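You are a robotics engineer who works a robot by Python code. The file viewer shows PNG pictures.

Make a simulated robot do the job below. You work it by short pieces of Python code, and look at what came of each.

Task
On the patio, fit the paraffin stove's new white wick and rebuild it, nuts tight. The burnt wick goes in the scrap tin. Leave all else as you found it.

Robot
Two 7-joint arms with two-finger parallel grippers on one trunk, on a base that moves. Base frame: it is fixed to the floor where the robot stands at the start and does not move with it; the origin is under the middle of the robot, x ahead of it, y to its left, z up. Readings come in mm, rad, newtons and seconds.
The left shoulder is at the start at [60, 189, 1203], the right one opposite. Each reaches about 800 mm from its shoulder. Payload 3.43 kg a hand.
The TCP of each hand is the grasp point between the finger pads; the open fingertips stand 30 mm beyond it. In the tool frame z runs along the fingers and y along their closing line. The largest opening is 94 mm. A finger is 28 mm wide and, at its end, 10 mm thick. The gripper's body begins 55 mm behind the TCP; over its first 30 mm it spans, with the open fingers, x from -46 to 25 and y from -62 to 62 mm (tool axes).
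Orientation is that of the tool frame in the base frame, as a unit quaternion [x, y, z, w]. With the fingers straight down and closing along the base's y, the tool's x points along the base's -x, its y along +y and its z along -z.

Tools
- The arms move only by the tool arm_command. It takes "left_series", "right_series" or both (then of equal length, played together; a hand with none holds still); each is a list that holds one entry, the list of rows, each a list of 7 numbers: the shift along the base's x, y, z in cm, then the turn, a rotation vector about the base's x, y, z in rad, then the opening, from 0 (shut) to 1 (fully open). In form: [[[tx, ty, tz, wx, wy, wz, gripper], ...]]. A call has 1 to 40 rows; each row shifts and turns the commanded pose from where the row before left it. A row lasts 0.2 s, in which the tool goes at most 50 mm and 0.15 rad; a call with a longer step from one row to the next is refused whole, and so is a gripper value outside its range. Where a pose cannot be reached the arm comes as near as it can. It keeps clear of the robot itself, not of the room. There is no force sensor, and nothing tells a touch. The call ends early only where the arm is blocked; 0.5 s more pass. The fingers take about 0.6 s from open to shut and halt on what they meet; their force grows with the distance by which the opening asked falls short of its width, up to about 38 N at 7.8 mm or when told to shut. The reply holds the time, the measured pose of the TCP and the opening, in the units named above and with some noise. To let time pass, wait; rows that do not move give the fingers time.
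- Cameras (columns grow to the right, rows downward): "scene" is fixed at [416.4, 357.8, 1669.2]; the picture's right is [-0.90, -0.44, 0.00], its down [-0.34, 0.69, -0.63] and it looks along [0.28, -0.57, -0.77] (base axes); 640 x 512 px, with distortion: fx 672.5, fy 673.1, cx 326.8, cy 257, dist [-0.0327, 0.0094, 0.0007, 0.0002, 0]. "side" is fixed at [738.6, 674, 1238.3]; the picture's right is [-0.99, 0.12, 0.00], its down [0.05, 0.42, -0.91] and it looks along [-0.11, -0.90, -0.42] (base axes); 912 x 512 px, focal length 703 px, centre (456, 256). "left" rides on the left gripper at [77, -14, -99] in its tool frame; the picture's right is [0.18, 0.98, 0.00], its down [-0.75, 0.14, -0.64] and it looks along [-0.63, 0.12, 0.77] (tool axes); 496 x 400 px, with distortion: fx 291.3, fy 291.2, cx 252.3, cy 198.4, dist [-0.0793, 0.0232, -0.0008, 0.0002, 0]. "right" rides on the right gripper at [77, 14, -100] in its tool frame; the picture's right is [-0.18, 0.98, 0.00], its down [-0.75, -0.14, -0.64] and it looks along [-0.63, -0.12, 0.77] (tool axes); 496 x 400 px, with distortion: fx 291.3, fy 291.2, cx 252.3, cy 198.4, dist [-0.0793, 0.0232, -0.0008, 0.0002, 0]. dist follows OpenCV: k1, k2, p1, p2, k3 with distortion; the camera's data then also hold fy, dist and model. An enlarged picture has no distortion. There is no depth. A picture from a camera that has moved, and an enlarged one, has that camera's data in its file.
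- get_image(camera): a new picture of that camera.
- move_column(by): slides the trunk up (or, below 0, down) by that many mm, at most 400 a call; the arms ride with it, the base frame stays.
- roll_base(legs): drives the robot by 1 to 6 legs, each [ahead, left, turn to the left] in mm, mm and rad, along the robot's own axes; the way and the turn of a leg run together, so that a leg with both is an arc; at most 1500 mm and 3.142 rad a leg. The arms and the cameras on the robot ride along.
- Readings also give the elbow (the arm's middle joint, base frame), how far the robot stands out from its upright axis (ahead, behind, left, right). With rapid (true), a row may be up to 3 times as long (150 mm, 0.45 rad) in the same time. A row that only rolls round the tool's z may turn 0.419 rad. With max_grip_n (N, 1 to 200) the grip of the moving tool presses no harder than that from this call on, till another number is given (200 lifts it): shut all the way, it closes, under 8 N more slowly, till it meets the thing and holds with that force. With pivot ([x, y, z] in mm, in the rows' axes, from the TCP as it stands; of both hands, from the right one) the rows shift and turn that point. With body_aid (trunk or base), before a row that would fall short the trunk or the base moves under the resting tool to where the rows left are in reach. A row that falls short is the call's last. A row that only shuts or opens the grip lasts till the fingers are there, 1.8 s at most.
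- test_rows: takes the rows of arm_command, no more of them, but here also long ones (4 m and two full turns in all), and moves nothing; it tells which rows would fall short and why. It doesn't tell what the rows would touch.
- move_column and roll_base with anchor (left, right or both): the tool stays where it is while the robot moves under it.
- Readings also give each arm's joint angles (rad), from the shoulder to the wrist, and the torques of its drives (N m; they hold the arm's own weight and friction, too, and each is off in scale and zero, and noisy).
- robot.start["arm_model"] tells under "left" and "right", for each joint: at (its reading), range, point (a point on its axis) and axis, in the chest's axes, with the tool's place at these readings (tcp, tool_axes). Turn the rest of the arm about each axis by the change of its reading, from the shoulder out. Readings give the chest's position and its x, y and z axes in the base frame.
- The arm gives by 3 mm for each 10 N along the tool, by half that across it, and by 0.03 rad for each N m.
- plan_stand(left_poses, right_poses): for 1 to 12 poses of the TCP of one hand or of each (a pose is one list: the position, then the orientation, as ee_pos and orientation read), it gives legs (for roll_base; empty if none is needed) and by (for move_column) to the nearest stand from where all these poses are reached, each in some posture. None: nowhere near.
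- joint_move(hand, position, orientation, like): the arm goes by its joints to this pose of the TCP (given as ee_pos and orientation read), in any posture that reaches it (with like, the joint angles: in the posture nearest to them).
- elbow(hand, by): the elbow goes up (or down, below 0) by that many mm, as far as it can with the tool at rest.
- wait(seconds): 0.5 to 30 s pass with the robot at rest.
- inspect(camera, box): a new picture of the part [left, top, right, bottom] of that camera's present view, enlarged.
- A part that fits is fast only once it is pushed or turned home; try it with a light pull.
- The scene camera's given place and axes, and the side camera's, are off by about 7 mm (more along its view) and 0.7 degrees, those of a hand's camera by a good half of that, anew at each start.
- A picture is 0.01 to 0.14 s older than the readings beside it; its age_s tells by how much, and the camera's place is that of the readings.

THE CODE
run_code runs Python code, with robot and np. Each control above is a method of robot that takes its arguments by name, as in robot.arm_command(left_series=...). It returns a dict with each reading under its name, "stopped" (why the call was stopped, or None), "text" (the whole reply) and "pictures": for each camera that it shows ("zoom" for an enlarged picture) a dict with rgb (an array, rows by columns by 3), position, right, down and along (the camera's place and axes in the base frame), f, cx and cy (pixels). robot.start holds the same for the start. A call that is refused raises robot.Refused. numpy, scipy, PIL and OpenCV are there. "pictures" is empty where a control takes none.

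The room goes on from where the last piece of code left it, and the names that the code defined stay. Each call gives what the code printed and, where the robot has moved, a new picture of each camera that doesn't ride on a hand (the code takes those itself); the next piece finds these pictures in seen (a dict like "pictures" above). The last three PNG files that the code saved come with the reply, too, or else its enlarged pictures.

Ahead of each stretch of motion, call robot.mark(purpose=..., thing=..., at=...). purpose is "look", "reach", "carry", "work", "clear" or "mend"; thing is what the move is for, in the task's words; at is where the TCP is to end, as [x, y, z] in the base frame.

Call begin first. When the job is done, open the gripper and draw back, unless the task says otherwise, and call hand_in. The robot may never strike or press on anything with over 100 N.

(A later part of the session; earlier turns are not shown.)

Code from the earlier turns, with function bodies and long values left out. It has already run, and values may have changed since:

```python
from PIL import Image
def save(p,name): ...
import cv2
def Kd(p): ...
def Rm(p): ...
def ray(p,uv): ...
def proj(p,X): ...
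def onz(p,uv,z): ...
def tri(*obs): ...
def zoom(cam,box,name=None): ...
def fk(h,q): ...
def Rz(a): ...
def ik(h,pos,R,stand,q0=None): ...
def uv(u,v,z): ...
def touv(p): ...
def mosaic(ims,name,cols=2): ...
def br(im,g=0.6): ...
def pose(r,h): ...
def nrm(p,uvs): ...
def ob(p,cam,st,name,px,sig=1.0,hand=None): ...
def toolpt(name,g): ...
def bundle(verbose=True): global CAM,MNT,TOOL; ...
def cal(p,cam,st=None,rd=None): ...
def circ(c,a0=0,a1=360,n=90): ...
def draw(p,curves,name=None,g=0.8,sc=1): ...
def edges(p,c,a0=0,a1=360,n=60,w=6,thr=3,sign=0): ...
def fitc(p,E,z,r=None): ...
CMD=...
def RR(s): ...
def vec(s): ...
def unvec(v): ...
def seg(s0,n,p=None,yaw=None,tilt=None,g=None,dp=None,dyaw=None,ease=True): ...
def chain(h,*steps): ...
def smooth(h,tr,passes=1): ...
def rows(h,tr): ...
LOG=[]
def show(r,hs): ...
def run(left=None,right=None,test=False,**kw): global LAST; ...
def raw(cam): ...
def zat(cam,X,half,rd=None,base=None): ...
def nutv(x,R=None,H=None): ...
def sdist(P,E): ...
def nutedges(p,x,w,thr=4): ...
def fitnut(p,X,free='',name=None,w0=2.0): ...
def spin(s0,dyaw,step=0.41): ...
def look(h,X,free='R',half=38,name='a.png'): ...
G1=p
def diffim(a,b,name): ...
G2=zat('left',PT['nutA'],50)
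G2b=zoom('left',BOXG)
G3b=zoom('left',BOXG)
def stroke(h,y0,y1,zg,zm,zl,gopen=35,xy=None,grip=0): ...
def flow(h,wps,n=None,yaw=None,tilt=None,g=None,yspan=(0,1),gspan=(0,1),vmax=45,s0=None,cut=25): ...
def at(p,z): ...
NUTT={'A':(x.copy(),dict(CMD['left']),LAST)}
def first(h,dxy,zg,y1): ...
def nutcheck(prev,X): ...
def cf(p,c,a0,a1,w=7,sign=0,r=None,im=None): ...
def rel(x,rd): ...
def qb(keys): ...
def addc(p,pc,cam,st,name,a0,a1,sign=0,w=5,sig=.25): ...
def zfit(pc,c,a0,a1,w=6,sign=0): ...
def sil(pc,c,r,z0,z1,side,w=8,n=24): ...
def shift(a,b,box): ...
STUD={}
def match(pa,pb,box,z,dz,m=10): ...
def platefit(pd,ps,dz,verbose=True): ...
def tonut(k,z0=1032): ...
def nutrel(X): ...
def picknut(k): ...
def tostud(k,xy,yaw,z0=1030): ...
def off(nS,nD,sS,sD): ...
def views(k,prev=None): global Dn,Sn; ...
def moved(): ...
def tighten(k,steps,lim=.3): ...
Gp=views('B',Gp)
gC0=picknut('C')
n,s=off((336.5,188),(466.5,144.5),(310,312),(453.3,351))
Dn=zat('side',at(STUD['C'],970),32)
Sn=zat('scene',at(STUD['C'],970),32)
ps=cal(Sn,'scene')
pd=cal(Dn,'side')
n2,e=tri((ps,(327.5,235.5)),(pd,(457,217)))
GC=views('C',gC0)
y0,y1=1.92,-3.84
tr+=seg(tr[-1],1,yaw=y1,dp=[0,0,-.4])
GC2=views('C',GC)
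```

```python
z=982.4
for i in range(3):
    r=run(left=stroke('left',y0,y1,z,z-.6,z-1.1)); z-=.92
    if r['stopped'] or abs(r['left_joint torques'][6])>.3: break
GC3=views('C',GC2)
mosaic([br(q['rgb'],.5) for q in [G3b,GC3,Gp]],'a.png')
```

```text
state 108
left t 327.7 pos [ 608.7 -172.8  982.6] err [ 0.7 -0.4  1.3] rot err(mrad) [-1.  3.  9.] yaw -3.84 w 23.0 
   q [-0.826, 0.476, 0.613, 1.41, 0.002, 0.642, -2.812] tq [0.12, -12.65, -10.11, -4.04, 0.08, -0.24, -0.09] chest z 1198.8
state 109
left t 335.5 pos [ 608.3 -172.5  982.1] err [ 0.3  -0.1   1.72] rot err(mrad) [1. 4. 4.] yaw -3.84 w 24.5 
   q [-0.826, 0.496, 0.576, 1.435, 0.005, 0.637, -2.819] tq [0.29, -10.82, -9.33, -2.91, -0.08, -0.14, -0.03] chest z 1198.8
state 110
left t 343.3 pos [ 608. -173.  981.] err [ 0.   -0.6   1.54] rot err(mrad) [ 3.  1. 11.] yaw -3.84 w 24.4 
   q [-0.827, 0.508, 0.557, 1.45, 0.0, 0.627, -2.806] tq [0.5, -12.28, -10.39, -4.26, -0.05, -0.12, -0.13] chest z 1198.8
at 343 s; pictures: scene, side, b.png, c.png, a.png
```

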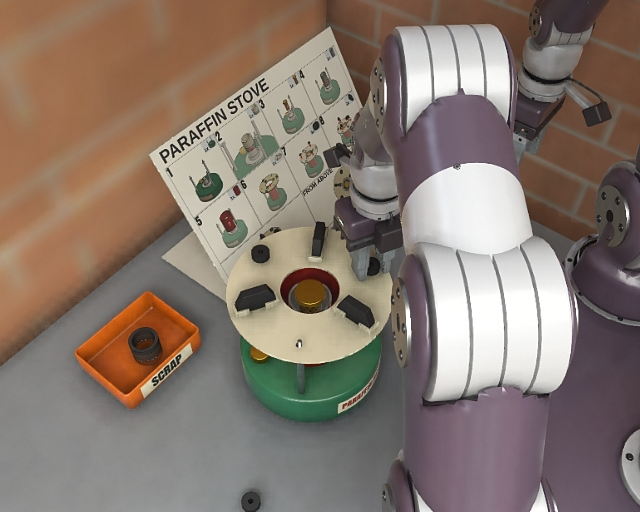

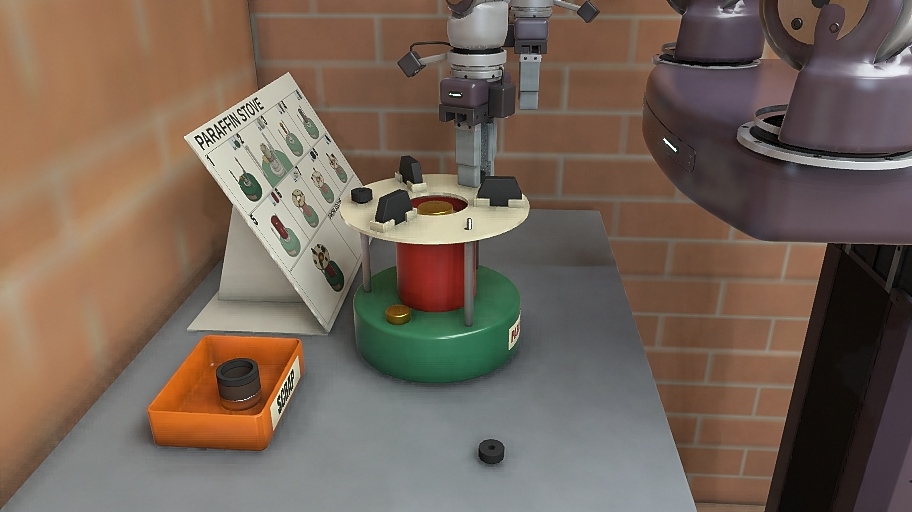

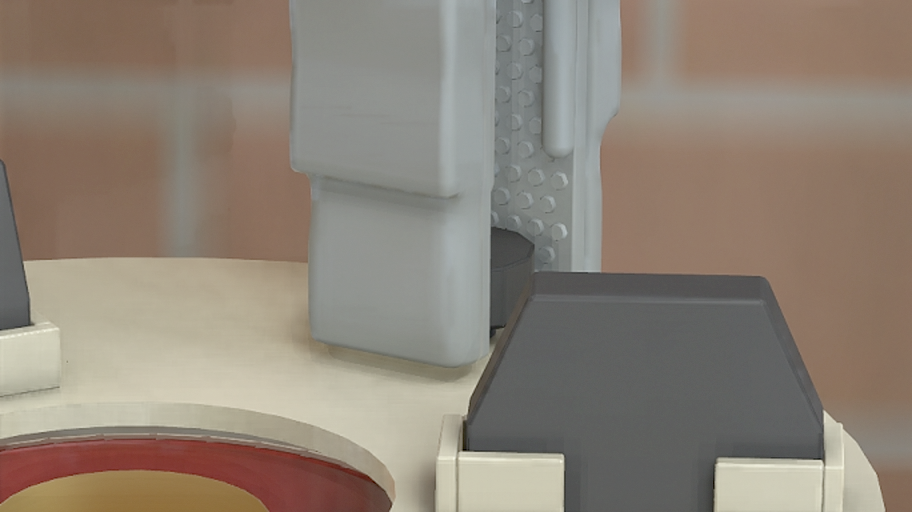

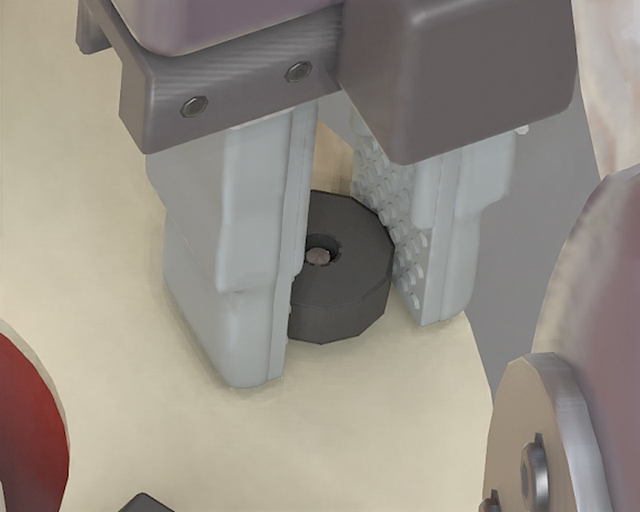

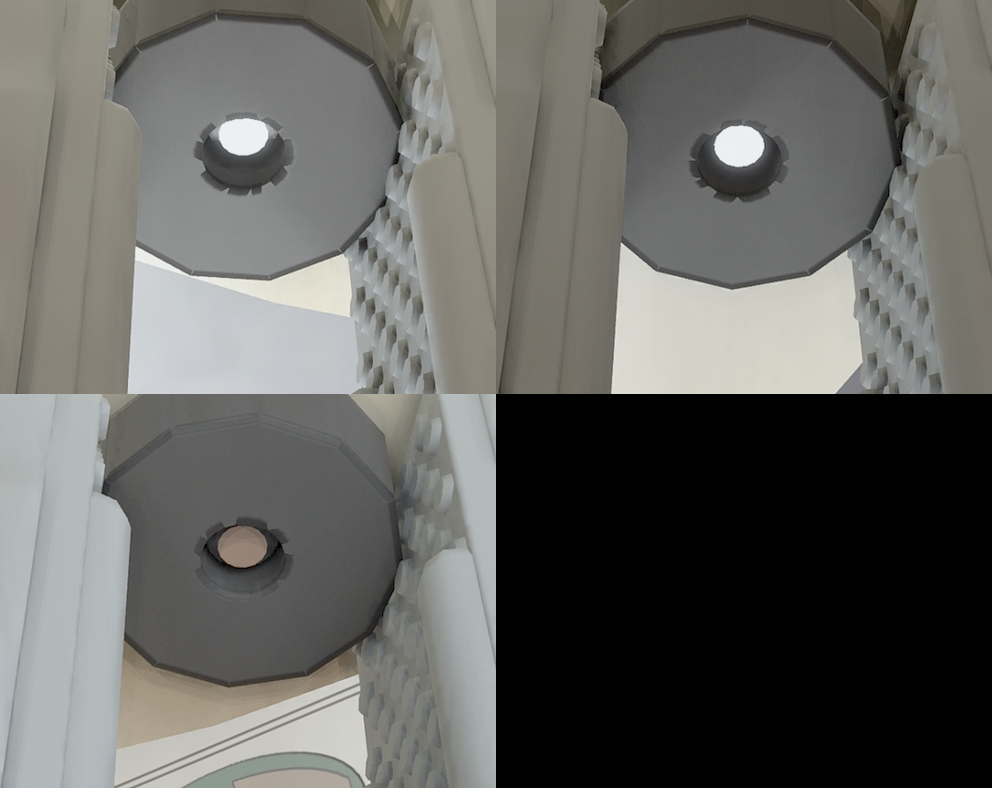

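```python
Dq=zoom('side',[330,140,540,258]);Tq=zoom('side',[330,255,560,385])
tr=stroke('left',y0,y0-2.0,z,z-.3,z-.5)
tr+=seg(tr[-1],5,dyaw=-.5,ease=False)
r=run(left=tr)
GC4=views('C',GC3)
def moved2():
    d=zoom('side',[330,140,540,258]);t=zoom('side',[330,255,560,385])
    a=shift(Dq,d,[180,200,380,400]);b=shift(Tq,t,[215,185,335,285]);print('   plate px',a,'tank px',b);return max(np.abs(a[0]).max(),np.abs(b[0]).max())
moved2()
```

```text
state 111
left t 350.3 pos [ 608.2 -173.3  978.6] err [ 0.2  -0.9  -0.54] rot err(mrad) [ 1. -2. 17.] yaw -0.58 w 23.2 
   q [-0.827, 0.513, 0.552, 1.452, -0.002, 0.627, 0.464] tq [-1.49, -11.94, -10.37, -3.14, -0.09, 0.39, -0.5] chest z 1198.8
   plate px (array([ 0.04, -0.01]), 0.997) tank px (array([-0.06, -0.05]), 0.997)
at 350 s; pictures: scene, side, a.png, b.png, c.png
```

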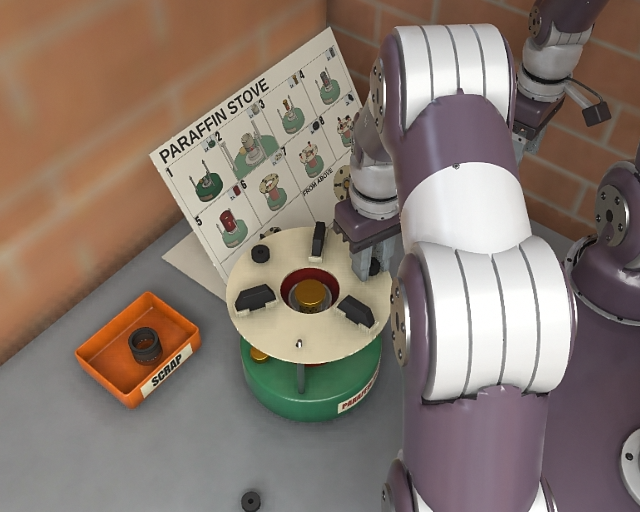

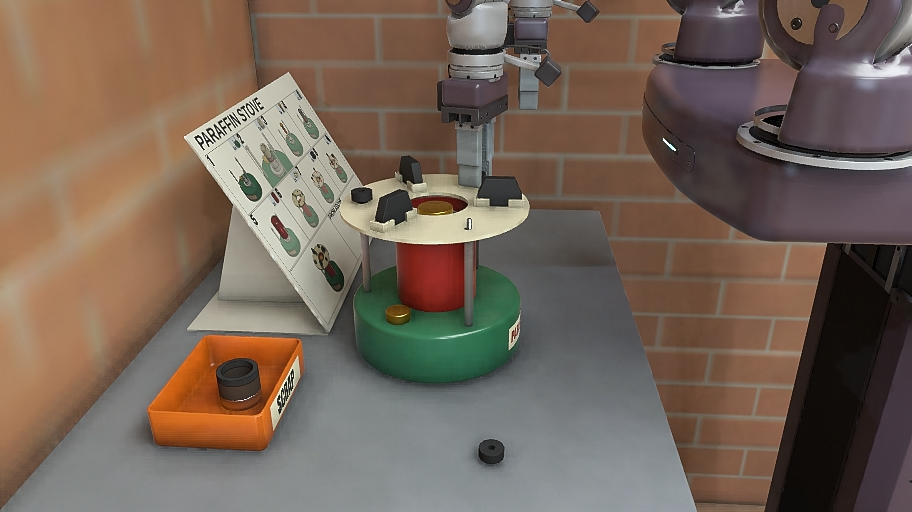

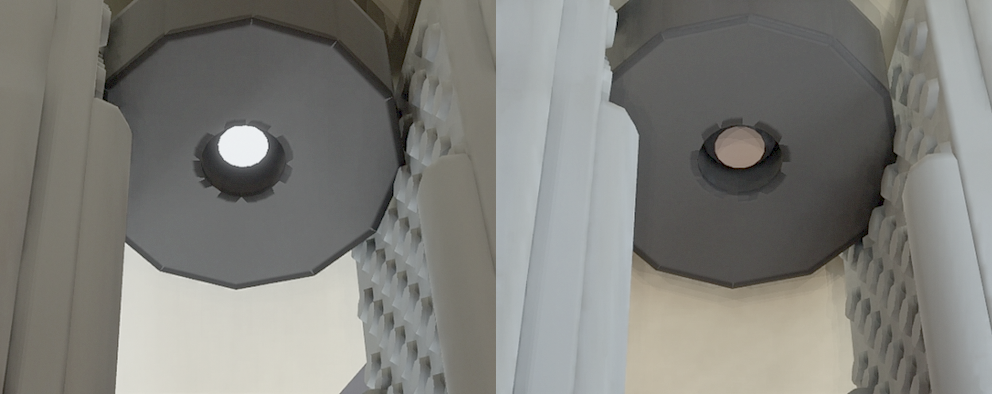

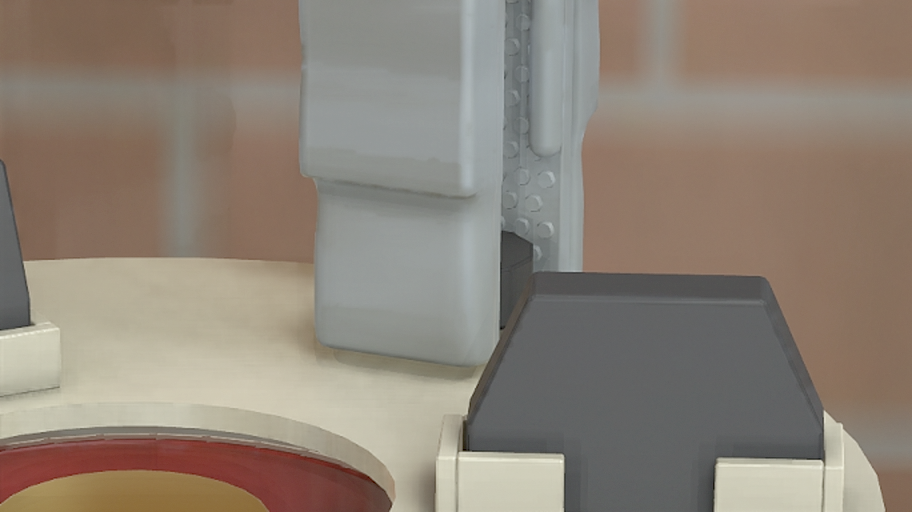

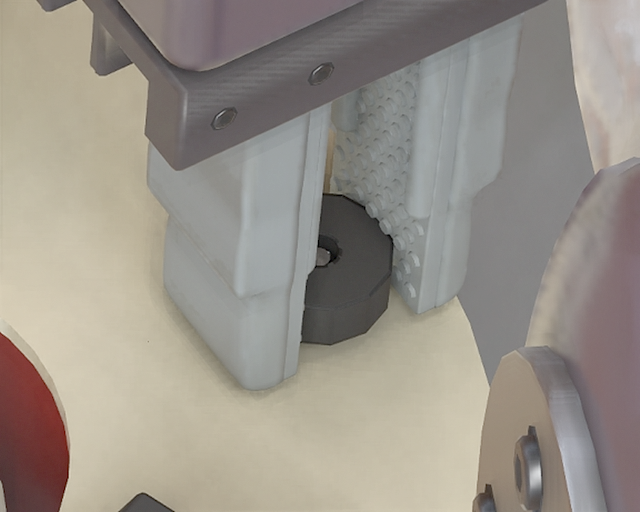

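```python
Sprev=Sn
r=run(left=chain('left',dict(n=3,dyaw=-.25,ease=False)))
GC5=views('C',GC4);moved2()
mosaic([br(q['rgb'],.5) for q in [Sprev,Sn]],'b.png')
```

```text
state 112
left t 351.3 pos [ 607.8 -173.1  978.6] err [-0.2  -0.7  -0.54] rot err(mrad) [-1. -2. 24.] yaw -0.83 w 23.3 
   q [-0.827, 0.51, 0.553, 1.456, 0.0, 0.62, 0.216] tq [0.27, -11.63, -9.66, -3.2, -0.65, 0.38, -0.68] chest z 1198.8
   plate px (array([ 0.04, -0.01]), 0.997) tank px (array([-0.07, -0.05]), 0.997)
at 351 s; pictures: scene, side, a.png, c.png, b.png
```

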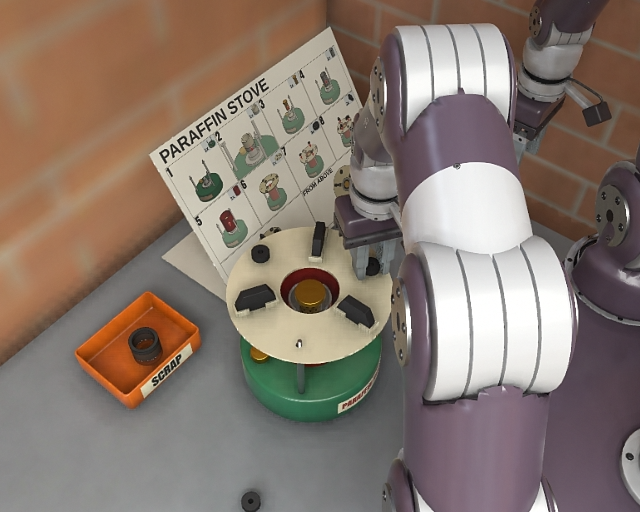

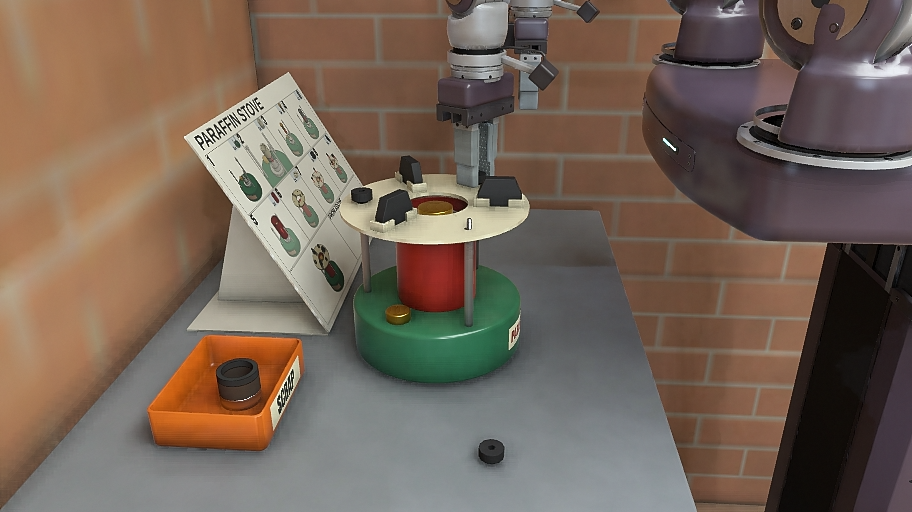

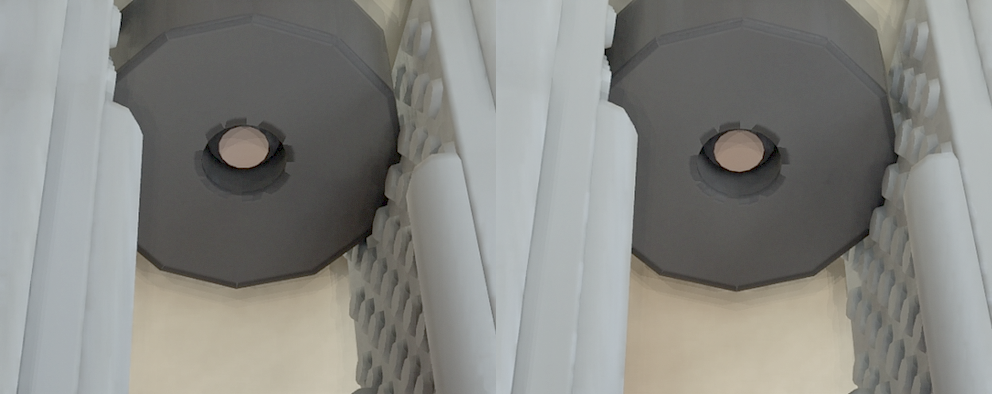

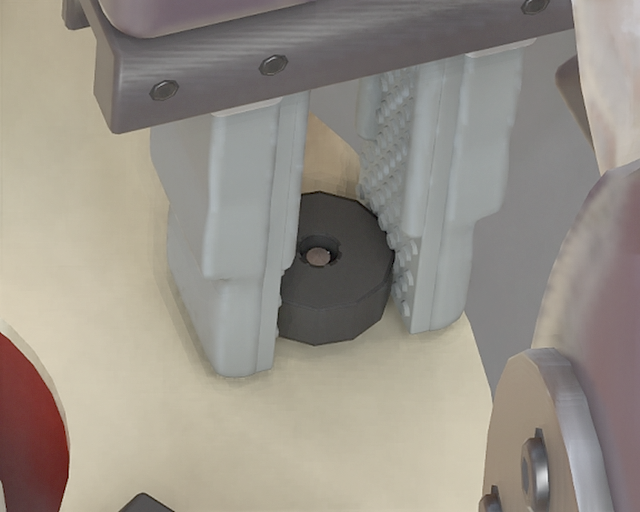

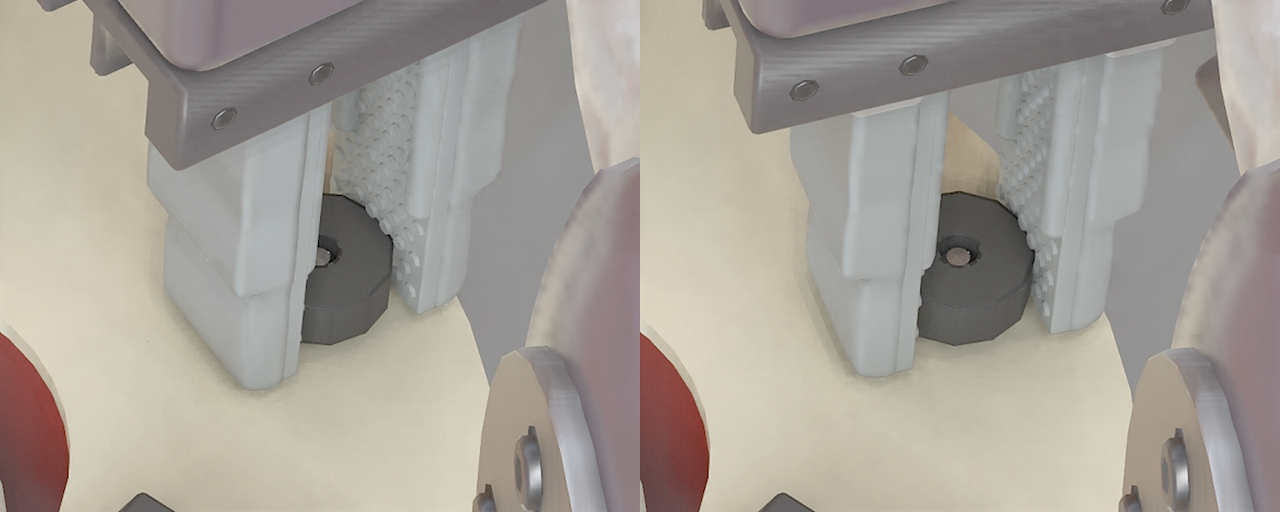

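```python
for st,c,r in LOG[:45]:
    print(st,r['clock'],np.round(c['left']['p'],1),round(c['left']['yaw'],2),c['left']['g'],r['left_ee_pos'],r['left_gripper_width'],r['left_joint torques'][6])
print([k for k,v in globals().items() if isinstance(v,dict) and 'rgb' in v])
```

```text
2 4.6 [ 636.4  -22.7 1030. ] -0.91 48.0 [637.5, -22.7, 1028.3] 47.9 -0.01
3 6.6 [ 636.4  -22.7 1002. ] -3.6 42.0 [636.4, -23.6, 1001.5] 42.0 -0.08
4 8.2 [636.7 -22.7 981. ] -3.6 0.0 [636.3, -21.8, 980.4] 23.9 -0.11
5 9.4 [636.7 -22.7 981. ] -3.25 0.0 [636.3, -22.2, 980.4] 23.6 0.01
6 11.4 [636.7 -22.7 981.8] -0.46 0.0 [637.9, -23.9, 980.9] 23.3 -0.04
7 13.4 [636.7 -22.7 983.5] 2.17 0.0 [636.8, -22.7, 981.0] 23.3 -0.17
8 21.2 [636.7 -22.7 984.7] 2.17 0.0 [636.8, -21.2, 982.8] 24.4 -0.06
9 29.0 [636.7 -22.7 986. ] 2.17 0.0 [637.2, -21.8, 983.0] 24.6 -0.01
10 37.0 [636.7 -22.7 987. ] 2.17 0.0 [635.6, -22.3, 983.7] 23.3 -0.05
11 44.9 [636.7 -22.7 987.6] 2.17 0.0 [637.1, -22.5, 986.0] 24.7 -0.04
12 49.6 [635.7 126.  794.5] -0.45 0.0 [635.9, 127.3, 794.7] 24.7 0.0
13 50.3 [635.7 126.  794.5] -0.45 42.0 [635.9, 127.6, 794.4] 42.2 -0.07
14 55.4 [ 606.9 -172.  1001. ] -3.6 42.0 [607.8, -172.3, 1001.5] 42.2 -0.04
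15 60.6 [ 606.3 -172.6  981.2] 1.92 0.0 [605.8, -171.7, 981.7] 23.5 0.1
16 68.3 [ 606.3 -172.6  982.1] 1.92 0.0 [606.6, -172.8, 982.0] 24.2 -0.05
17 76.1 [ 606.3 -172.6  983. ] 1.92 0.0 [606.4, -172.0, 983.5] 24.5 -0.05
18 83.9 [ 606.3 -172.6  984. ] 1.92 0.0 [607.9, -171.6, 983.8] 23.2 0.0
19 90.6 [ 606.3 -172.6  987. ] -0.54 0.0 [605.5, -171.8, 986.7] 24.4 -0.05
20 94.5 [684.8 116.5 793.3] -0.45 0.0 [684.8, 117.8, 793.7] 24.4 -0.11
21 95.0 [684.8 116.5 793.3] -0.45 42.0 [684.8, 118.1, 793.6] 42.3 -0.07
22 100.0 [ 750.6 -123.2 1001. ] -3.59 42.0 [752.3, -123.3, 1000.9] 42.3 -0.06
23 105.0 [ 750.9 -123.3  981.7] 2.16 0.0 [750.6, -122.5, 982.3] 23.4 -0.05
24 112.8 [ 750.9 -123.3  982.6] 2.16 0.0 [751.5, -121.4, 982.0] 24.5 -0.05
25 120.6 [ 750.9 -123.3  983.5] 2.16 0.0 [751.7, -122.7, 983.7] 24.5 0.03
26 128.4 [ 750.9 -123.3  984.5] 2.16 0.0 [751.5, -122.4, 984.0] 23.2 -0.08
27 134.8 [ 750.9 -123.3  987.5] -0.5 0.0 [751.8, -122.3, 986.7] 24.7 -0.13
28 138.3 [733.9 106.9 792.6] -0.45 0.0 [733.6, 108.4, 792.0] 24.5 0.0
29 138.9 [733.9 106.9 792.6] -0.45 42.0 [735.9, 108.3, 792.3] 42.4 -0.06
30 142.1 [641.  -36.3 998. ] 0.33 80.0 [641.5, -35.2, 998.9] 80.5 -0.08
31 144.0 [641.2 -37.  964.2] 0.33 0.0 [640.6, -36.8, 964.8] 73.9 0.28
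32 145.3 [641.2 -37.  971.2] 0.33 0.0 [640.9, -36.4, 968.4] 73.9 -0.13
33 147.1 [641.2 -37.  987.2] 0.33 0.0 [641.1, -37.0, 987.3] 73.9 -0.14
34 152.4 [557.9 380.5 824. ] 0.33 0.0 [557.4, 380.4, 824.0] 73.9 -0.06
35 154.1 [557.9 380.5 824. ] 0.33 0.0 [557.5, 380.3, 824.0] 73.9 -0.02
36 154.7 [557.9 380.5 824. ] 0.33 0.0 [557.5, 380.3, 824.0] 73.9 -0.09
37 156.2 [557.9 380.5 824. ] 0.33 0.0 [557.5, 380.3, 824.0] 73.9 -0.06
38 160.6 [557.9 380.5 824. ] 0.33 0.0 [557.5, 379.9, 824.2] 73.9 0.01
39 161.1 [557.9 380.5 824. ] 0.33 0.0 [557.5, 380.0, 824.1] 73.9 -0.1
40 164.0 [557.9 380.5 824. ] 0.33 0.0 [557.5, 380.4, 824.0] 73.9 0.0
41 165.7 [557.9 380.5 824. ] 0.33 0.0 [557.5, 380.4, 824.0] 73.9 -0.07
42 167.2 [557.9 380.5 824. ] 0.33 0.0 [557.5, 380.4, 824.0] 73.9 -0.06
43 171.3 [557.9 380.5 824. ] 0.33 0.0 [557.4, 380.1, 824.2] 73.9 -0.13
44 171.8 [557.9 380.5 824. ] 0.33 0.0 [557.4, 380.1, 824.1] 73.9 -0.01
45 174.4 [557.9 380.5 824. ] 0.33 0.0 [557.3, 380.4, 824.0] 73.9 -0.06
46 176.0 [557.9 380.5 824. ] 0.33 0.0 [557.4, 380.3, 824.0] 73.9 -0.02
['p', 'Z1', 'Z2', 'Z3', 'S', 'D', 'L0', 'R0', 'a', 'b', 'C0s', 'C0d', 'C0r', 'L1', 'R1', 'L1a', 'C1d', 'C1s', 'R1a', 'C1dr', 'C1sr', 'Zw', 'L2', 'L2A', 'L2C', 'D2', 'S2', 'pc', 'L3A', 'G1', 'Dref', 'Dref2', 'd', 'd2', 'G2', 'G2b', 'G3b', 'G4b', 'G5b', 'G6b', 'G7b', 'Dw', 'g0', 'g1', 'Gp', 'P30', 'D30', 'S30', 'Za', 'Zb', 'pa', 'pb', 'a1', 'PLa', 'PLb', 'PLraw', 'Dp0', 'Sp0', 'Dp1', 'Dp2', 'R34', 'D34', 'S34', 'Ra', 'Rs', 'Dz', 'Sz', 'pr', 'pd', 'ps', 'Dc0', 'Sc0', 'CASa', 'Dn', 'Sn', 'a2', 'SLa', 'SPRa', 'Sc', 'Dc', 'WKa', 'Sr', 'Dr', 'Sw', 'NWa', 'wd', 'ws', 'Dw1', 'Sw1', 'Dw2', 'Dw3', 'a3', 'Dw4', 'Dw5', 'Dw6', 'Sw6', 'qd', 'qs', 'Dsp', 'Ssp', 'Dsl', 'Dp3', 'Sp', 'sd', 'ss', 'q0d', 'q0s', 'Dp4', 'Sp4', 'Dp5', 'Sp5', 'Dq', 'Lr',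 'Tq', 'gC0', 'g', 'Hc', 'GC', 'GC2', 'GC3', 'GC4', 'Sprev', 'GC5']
at 351 s; pictures: none, as the robot has not moved
```

```python
def crop(q,c=(243,155),h=62,s=4):
    a=br(q['rgb'],.5)[c[1]-h:c[1]+h,c[0]-h:c[0]+h]
    return cv2.resize(a,None,fx=s,fy=s,interpolation=cv2.INTER_CUBIC)
print([q['rgb'].shape for q in [G1,G2,G2b,G3b,Gp,GC5]])
mosaic([crop(q) for q in [G1,G2b,Gp,GC5]],'a.png')
mosaic([br(q['rgb'],.5) for q in [G1,G2,G2b,Gp]],'b.png')
```

```text
[(394, 496, 3), (394, 496, 3), (394, 496, 3), (394, 496, 3), (394, 496, 3), (394, 496, 3)]
at 351 s; pictures: a.png, b.png
```

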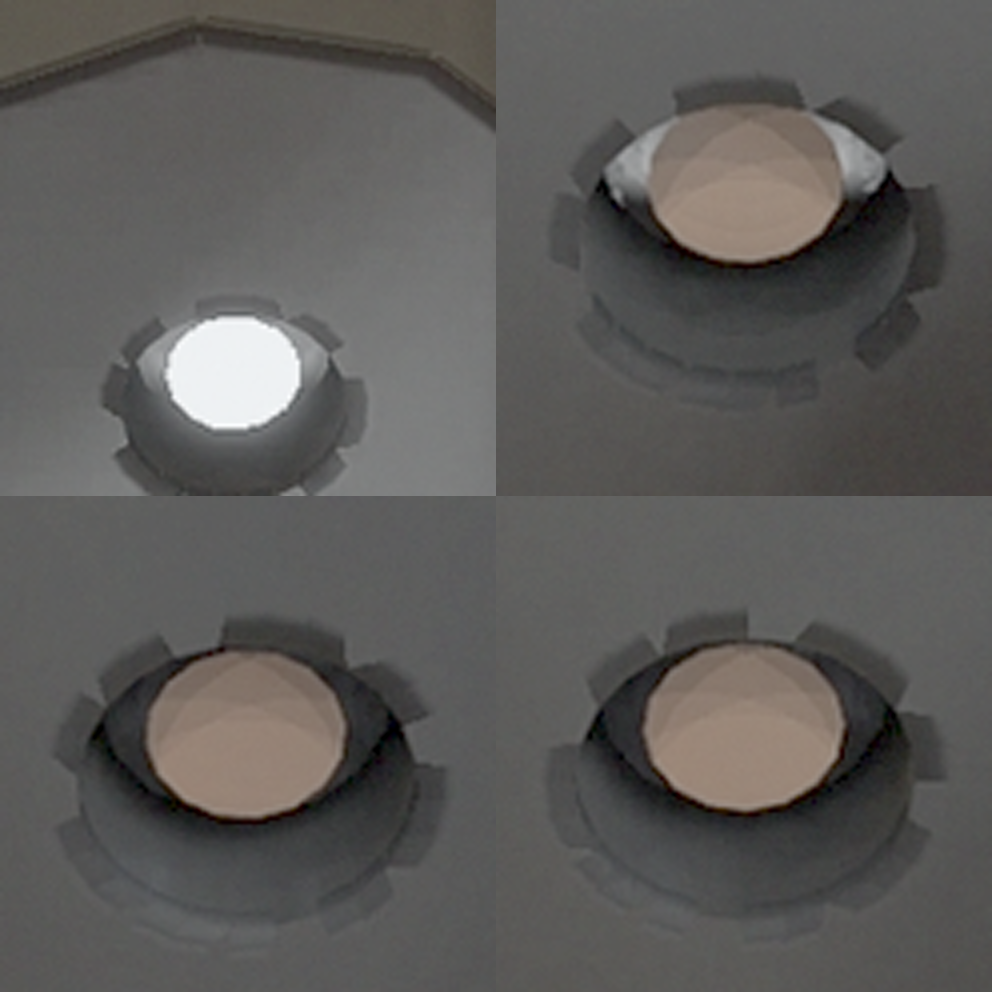

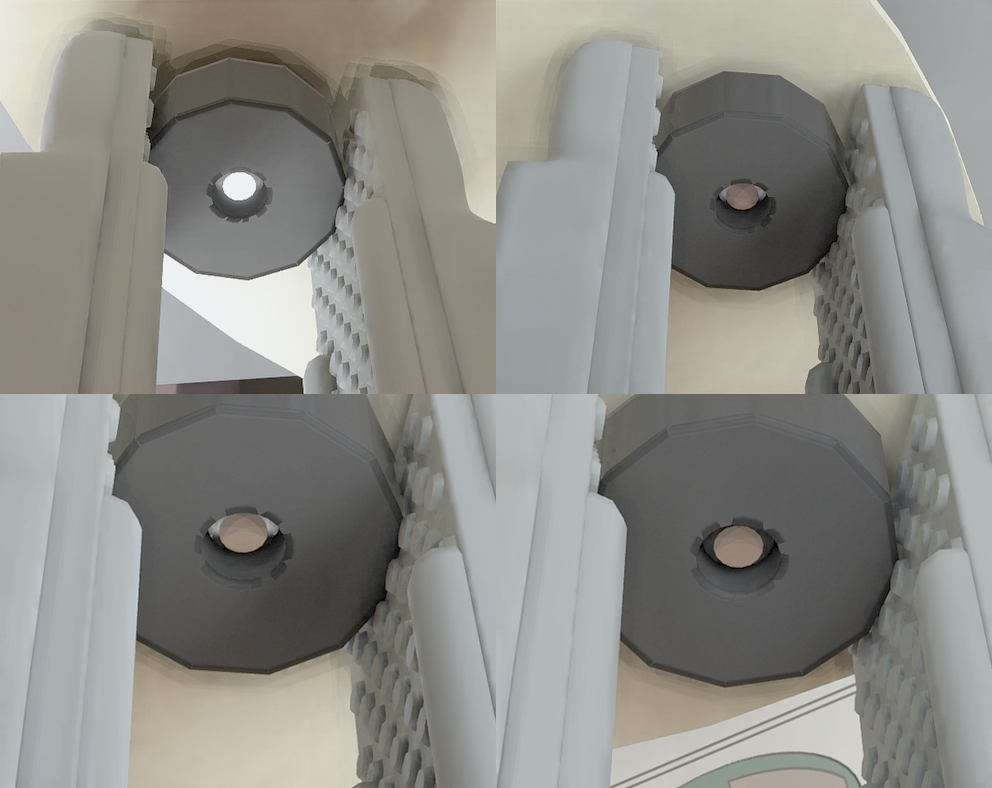

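```python
from scipy.ndimage import map_coordinates, gaussian_filter
from scipy.optimize import least_squares
def camv(q): return [np.array(q[k],float) for k in ('position','right','down','along')]
def prj(q,X):
    P,r_,d_,a_=camv(q);Y=np.atleast_2d(X)-P;zz=Y@a_
    return np.c_[q['cx']+q['f']*(Y@r_)/zz,q['cy']+q['f']*(Y@d_)/zz]
def bpz(q,px,z):
    P,r_,d_,a_=camv(q);px=np.atleast_2d(px)
    D_=a_+np.outer((px[:,0]-q['cx'])/q['f'],r_)+np.outer((px[:,1]-q['cy'])/q['f'],d_)
    return P+D_*((z-P[2])/D_[:,2])[:,None]
def edgepts(ch,c,a,b,angs,w=4,sgn=0):
    out=[]
    for t in angs:
        p0=np.array([c[0]+a*np.cos(t),c[1]+b*np.sin(t)]);nn=np.array([b*np.cos(t),a*np.sin(t)]);nn/=np.linalg.norm(nn)
        ss=np.arange(-w,w+.01,.1);v=map_coordinates(ch,[p0[1]+ss*nn[1],p0[0]+ss*nn[0]],order=3)
        gr=np.gradient(v);gr=np.abs(gr) if sgn==0 else sgn*gr
        i=np.argmax(gr);m=np.abs(ss-ss[i])<=1.0;gg=np.clip(gr[m],0,None)**2
        out.append(p0+nn*(ss[m]@gg)/gg.sum())
    return np.array(out)
res={};ims=[]
for name,q,cs,chh in [('G2b',G2b,(243,136.5),(243,150)),('Gp',Gp,(242,152.5),(243,164)),('GC4',GC4,(243.5,147),(243.5,159)),('GC5',GC5,(243,150.5),(243,162))]:
    L=gaussian_filter(q['rgb'].astype(float).mean(2),.5)
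    es=edgepts(L,cs,25,21.5,np.radians(np.arange(10,171,5)),sgn=-1)
    eh=edgepts(L,chh,41,33,np.radians(np.r_[np.arange(205,238,3),np.arange(303,336,3)]),w=3.5)
    P,r_,d_,a_=camv(q)
    res[name]=(es,eh)
    im=cv2.resize(br(q['rgb'],.5)[100:210,188:298],None,fx=4.5,fy=4.5,interpolation=cv2.INTER_CUBIC).copy()
    for p_ in np.r_[es,eh]: cv2.circle(im,(int((p_[0]-188+.5)*4.5),int((p_[1]-100+.5)*4.5)),1,(255,0,0),-1)
    ims.append(im)
mosaic(ims,'a.png')
```

```text
at 351 s; pictures: a.png
```

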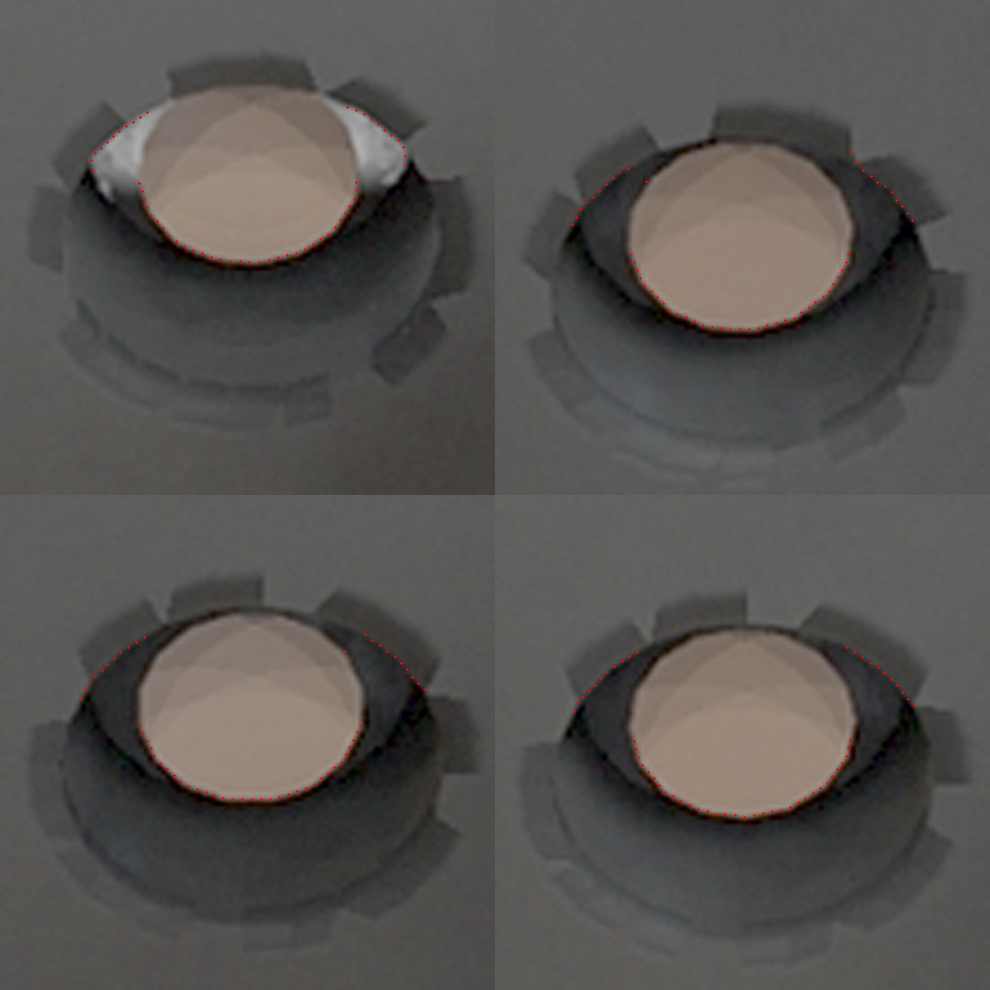

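```python
for rs,rh in [(1.8,3.0),(1.85,3.05)]:
  for name,q in [('G2b',G2b),('Gp',Gp),('GC4',GC4),('GC5',GC5)]:
    es,eh=res[name];P,r_,d_,a_=camv(q)
    # plane of the nut's top from the stud's apparent size
    z0=P[2]-117.0
    def f(x):
        a=np.linalg.norm(bpz(q,eh,z0)[:,:2]-x[:2],axis=1)-rh
        b=np.linalg.norm(bpz(q,es,z0-x[2])[:,:2]-x[:2],axis=1)-x[3]
        return np.r_[a,b]
    c0=bpz(q,[243,160],z0)[0]
    o=least_squares(f,[c0[0],c0[1],2.5,rs],loss='soft_l1',f_scale=.03)
    def f2(x): return f(np.r_[x,rs])
    o2=least_squares(f2,o.x[:3],loss='soft_l1',f_scale=.03)
    print(name,rh,np.round(o.x[2:],3),round(np.std(o.fun),3),'| fixed',round(o2.x[2],3),round(np.std(o2.fun),3))
```

```text
G2b 3.0 [1.53 2.02] 0.044 | fixed 1.143 0.074
Gp 3.0 [0.84 2.02] 0.097 | fixed 0.456 0.111
GC4 3.0 [0.91 2.04] 0.103 | fixed 0.489 0.12
GC5 3.0 [0.88 2.02] 0.071 | fixed 0.486 0.089
G2b 3.05 [1.65 2.02] 0.039 | fixed 1.347 0.06
Gp 3.05 [0.96 2.02] 0.091 | fixed 0.661 0.1
GC4 3.05 [1.03 2.04] 0.097 | fixed 0.693 0.108
GC5 3.05 [1.   2.03] 0.063 | fixed 0.688 0.075
at 351 s; pictures: none, as the robot has not moved
```

```python
robot.mark(purpose='reach',thing='third nut',at=[635.5,126,793])
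t1=seg(CMD['left'],1,g=38)
t1+=seg(t1[-1],1,dp=[0,0,14])
x,c,rr=NUTT['A'];p0=CMD['left']['p'];tp=c['p']+[-.3,0,0]
tr=t1+flow('left',[at(p0,1032),at(tp,1032),at(tp,813)],yaw=.174,tilt=[0,0,0],g=42,gspan=(.25,.6),yspan=(0.1,.85),cut=[16,70],vmax=44,s0=t1[-1])
for t in tr: print(np.round(t['p'],1),round(t['yaw'],2),round(t['g'],1))
txt=robot.test_rows(left_series=[rows('left',tr)])['text'];print(txt)
assert 'every row is in reach' in txt
r=run(left=tr)
assert not r['stopped']
gA0=picknut('A')
mosaic([br(q['rgb'],.5) for q in [gC0,gA0]],'a.png')
trA=tostud('A',np.array([637.2,-22.7,0]),2.16,z0=1030)
for t in trA: print(np.round(t['p'],1),round(t['yaw'],2),round(t['g'],1))
run(left=trA,test=True)
```

```text
[ 608.  -172.4  979.1] -0.83 38.0
[ 608.  -172.4  993.1] -0.83 38.0
[ 608.  -172.4 1003. ] -0.83 38.0
[ 608.4 -168.  1028.3] -0.79 38.0
[ 612.2 -126.2 1032. ] -0.7 38.0
[ 616.2  -83.4 1032. ] -0.61 38.2
[ 620.1  -40.7 1032. ] -0.52 39.0
[ 624.     2.1 1032. ] -0.43 39.7
[ 628.    44.8 1032. ] -0.34 40.5
[ 631.8   87.1 1027.4] -0.25 41.2
[ 634.7  118.4 1000.1] -0.16 42.0
[635.4 126.  958.3] -0.07 42.0
[635.4 126.  915.4] 0.02 42.0
[635.4 126.  872.4] 0.11 42.0
[635.4 126.  839.4] 0.17 42.0
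[635.4 126.  819.6] 0.17 42.0
[635.4 126.  813. ] 0.17 42.0
every row is in reach
state 113
left t 355.3 pos [634.5 125.8 813.1] err [-0.93 -0.2   0.1 ] rot err(mrad) [ 0.  0. 10.] yaw 0.174 w 41.8 
   q [-0.042, 0.56, 1.058, 1.607, -0.005, -0.086, 0.426] tq [0.16, -9.56, -6.89, -0.66, -0.15, -0.28, -0.07] chest z 1198.9
nut rel [-0.39  0.46 40.33] {'R': np.float64(13.0), 'H': np.float64(10.0), 'res': 0.011, 'n': 171, 'deg': np.float64(25.4)}
state 114
left t 356.7 pos [636.4 127.  793.7] err [0.67 0.47 1.63] rot err(mrad) [ 0.  0. 10.] yaw 0.174 w 24.8 
   q [-0.042, 0.642, 1.065, 1.541, 0.002, -0.103, 0.419] tq [0.78, -9.33, -7.05, -0.87, -0.14, -0.22, -0.02] chest z 1198.9
[635.7 126.5 808.1] 0.17 0.0
[635.7 126.5 813. ] 0.17 0.0
[635.7 126.5 826.1] 0.17 0.0
[635.7 126.5 847.4] 0.17 0.0
[635.7 126.5 868.8] 0.17 0.0
[635.7 126.5 890.1] 0.17 0.0
[635.7 126.5 911.4] 0.17 0.0
[635.7 126.5 932.8] 0.32 0.0
[635.7 126.5 954.1] 0.46 0.0
[635.7 126.5 975.4] 0.6 0.0
[635.8 123.7 996.5] 0.74 0.0
[ 635.8  114.4 1015.5] 0.88 0.0
[ 636.    97.1 1027.7] 1.03 0.0
[ 636.2   76.4 1032.2] 1.17 0.0
[ 636.4   55.1 1032.1] 1.31 0.0
[ 636.6   33.8 1031.5] 1.45 0.0
[ 636.9   12.4 1030.9] 1.59 0.0
[ 637.1   -8.9 1030.4] 1.73 0.0
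[ 637.2  -22.3 1023.1] 1.88 0.0
[ 637.2  -22.7 1013.3] 2.02 0.0
[ 637.2  -22.7 1010. ] 2.16 0.0
every row is in reach
at 357 s; pictures: scene, side, a.png
```

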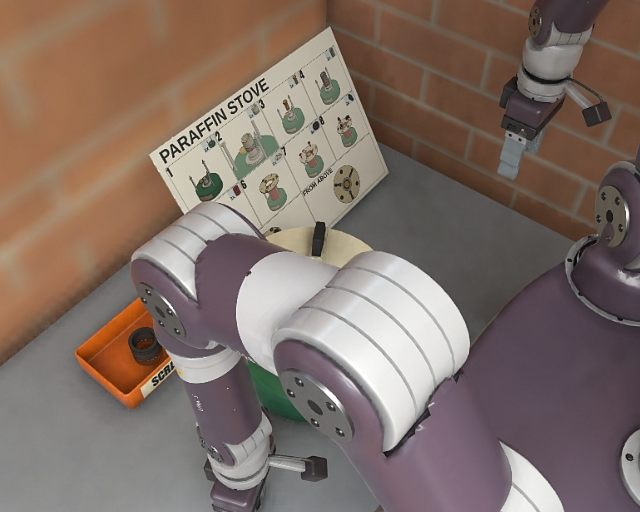

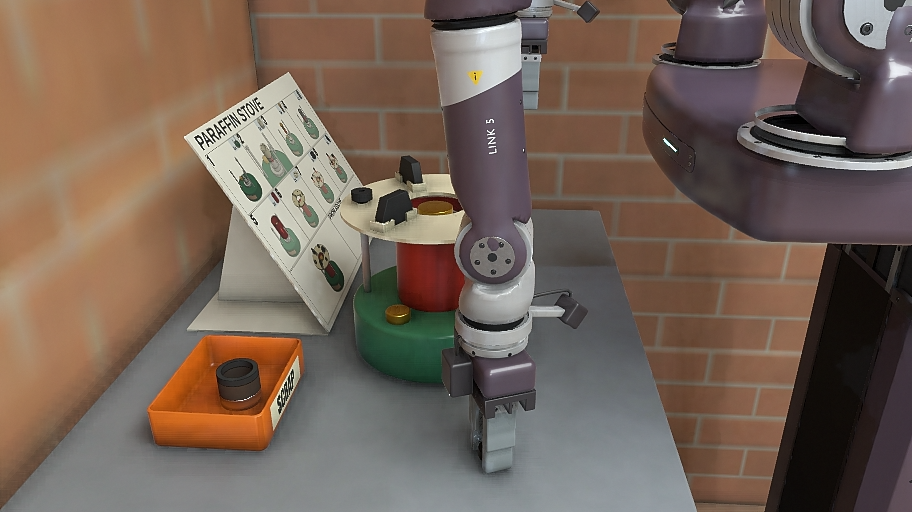

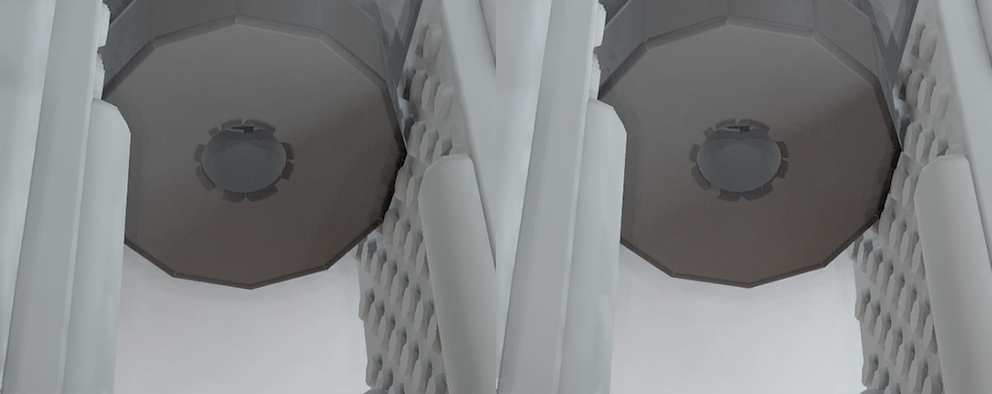

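```python
robot.mark(purpose='carry',thing='third nut',at=[637.2,-22.7,982.5])
p0=CMD['left']['p'];xy=np.array([637.2,-22.7,0]);t1=seg(CMD['left'],1,dp=[0,0,16])
trA=t1+flow('left',[at(p0,1024),at(xy,1022),at(xy,995)],yaw=1.7,yspan=(.2,.95),cut=[60,14],vmax=44,s0=t1[-1])
for t in trA: print(np.round(t['p'],1),round(t['yaw'],2),round(t['g'],1))
txt=robot.test_rows(left_series=[rows('left',trA)])['text'];print(txt)
assert 'every row is in reach' in txt
r=run(left=trA)
Dn=zat('side',at(STUD['A'],970),32);Sn=zat('scene',at(STUD['A'],970),32)
Image.fromarray(br(Dn['rgb'])).save('a.png');Image.fromarray(br(Sn['rgb'])).save('b.png')
Hn=zat('left',STUD['A'],40);Image.fromarray(br(Hn['rgb'],.7)).save('c.png')
```

```text
[635.7 126.5 808.1] 0.17 0.0
[635.7 126.5 814.9] 0.17 0.0
[635.7 126.5 833.3] 0.17 0.0
[635.7 126.5 863. ] 0.17 0.0
[635.7 126.5 892.8] 0.31 0.0
[635.7 126.5 922.5] 0.45 0.0
[635.7 126.5 952.3] 0.58 0.0
[635.7 124.8 982. ] 0.72 0.0
[ 635.9  111.9 1008.2] 0.85 0.0
[ 636.1   85.8 1021.6] 0.99 0.0
[ 636.4   56.1 1023.1] 1.12 0.0
[ 636.7   26.4 1022.7] 1.26 0.0
[ 637.    -3.4 1022.3] 1.39 0.0
[ 637.2  -22.1 1013.3] 1.53 0.0
[637.2 -22.7 999.6] 1.67 0.0
[637.2 -22.7 995. ] 1.7 0.0
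every row is in reach
state 115
left t 360.3 pos [636.4 -23.7 996.8] err [-0.8 -1.   1.8] rot err(mrad) [ 3.  0. 11.] yaw 1.7 w 24.8 
   q [-0.508, 0.187, 0.703, 1.799, -0.005, 0.454, 2.419] tq [-0.33, -8.63, -9.03, -3.42, -0.17, -0.29, -0.04] chest z 1199.7
at 360 s; pictures: scene, side, a.png, b.png, c.png
```

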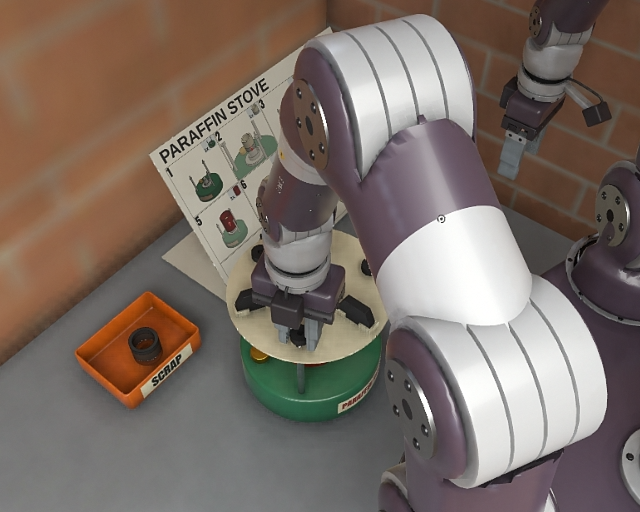

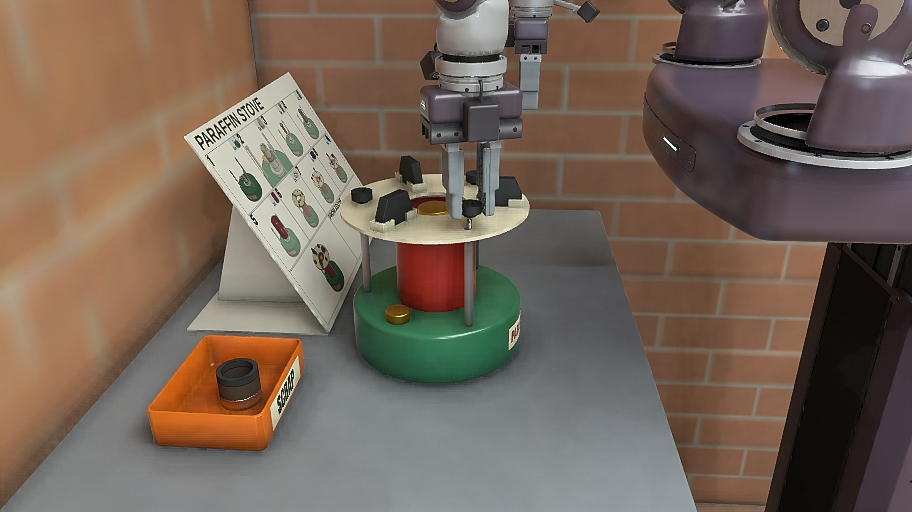

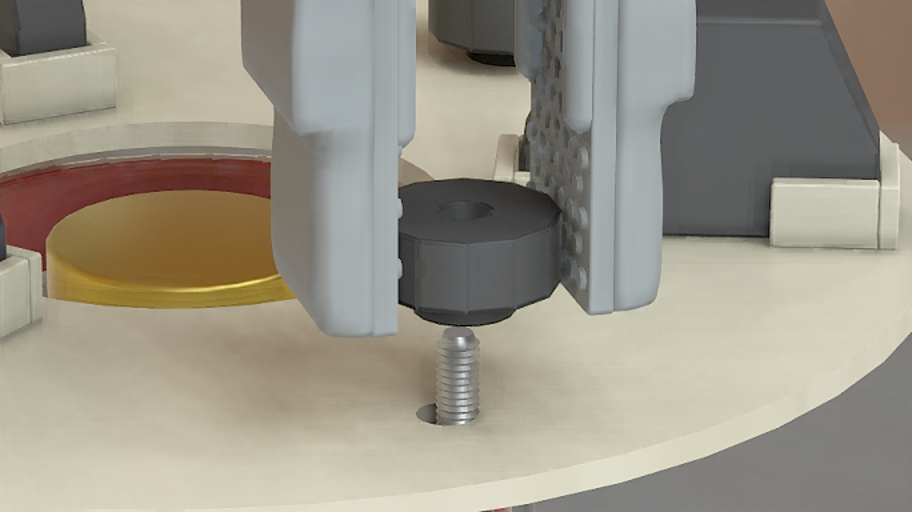

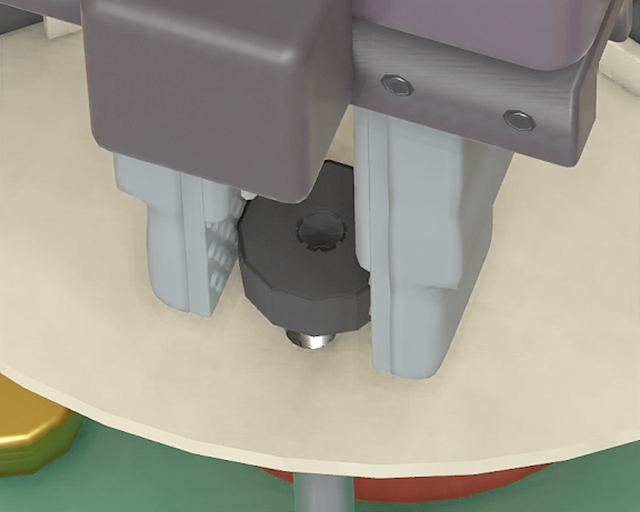

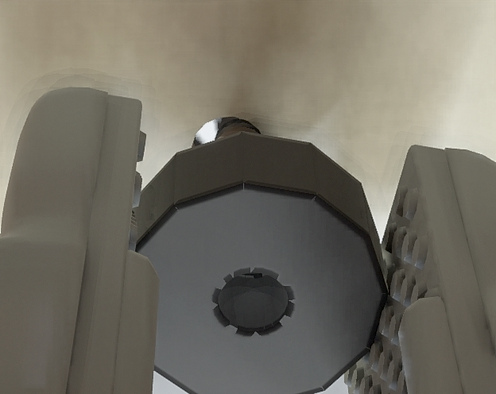

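```python
ps=cal(Sn,'scene');pd=cal(Dn,'side');n2,e=tri((ps,(321.5,229.5)),(pd,(464.5,209.5)));print(n2,e,STUD['A']-n2)
print(proj(pd,STUD['A']),proj(ps,STUD['A']),proj(ps,at(STUD['A'],947.6)),proj(pd,at(STUD['A'],947.6)))
```

```text
[636.19 -23.95 976.81] [0.0, 0.0] [  0.64   0.24 -18.25]
[[459.63 338.  ]] [[319.15 293.13]] [[320.44 330.67]] [[459.29 413.39]]
at 360 s; pictures: none, as the robot has not moved
```

```python
r=run(left=chain('left',dict(n=1,dp=[.8,.2,-2]),dict(n=5,dp=[0,0,-10.1])))
GA=views('A',gA0)
```

```text
state 116
left t 361.8 pos [637.6 -22.4 984. ] err [-0.4  0.1  1.1] rot err(mrad) [3. 0. 8.] yaw 1.7 w 24.8 
   q [-0.504, 0.213, 0.717, 1.787, -0.005, 0.426, 2.414] tq [-0.52, -7.77, -9.15, -4.04, -0.06, -0.57, -0.05] chest z 1199.8
at 362 s; pictures: scene, side, a.png, b.png, c.png
```

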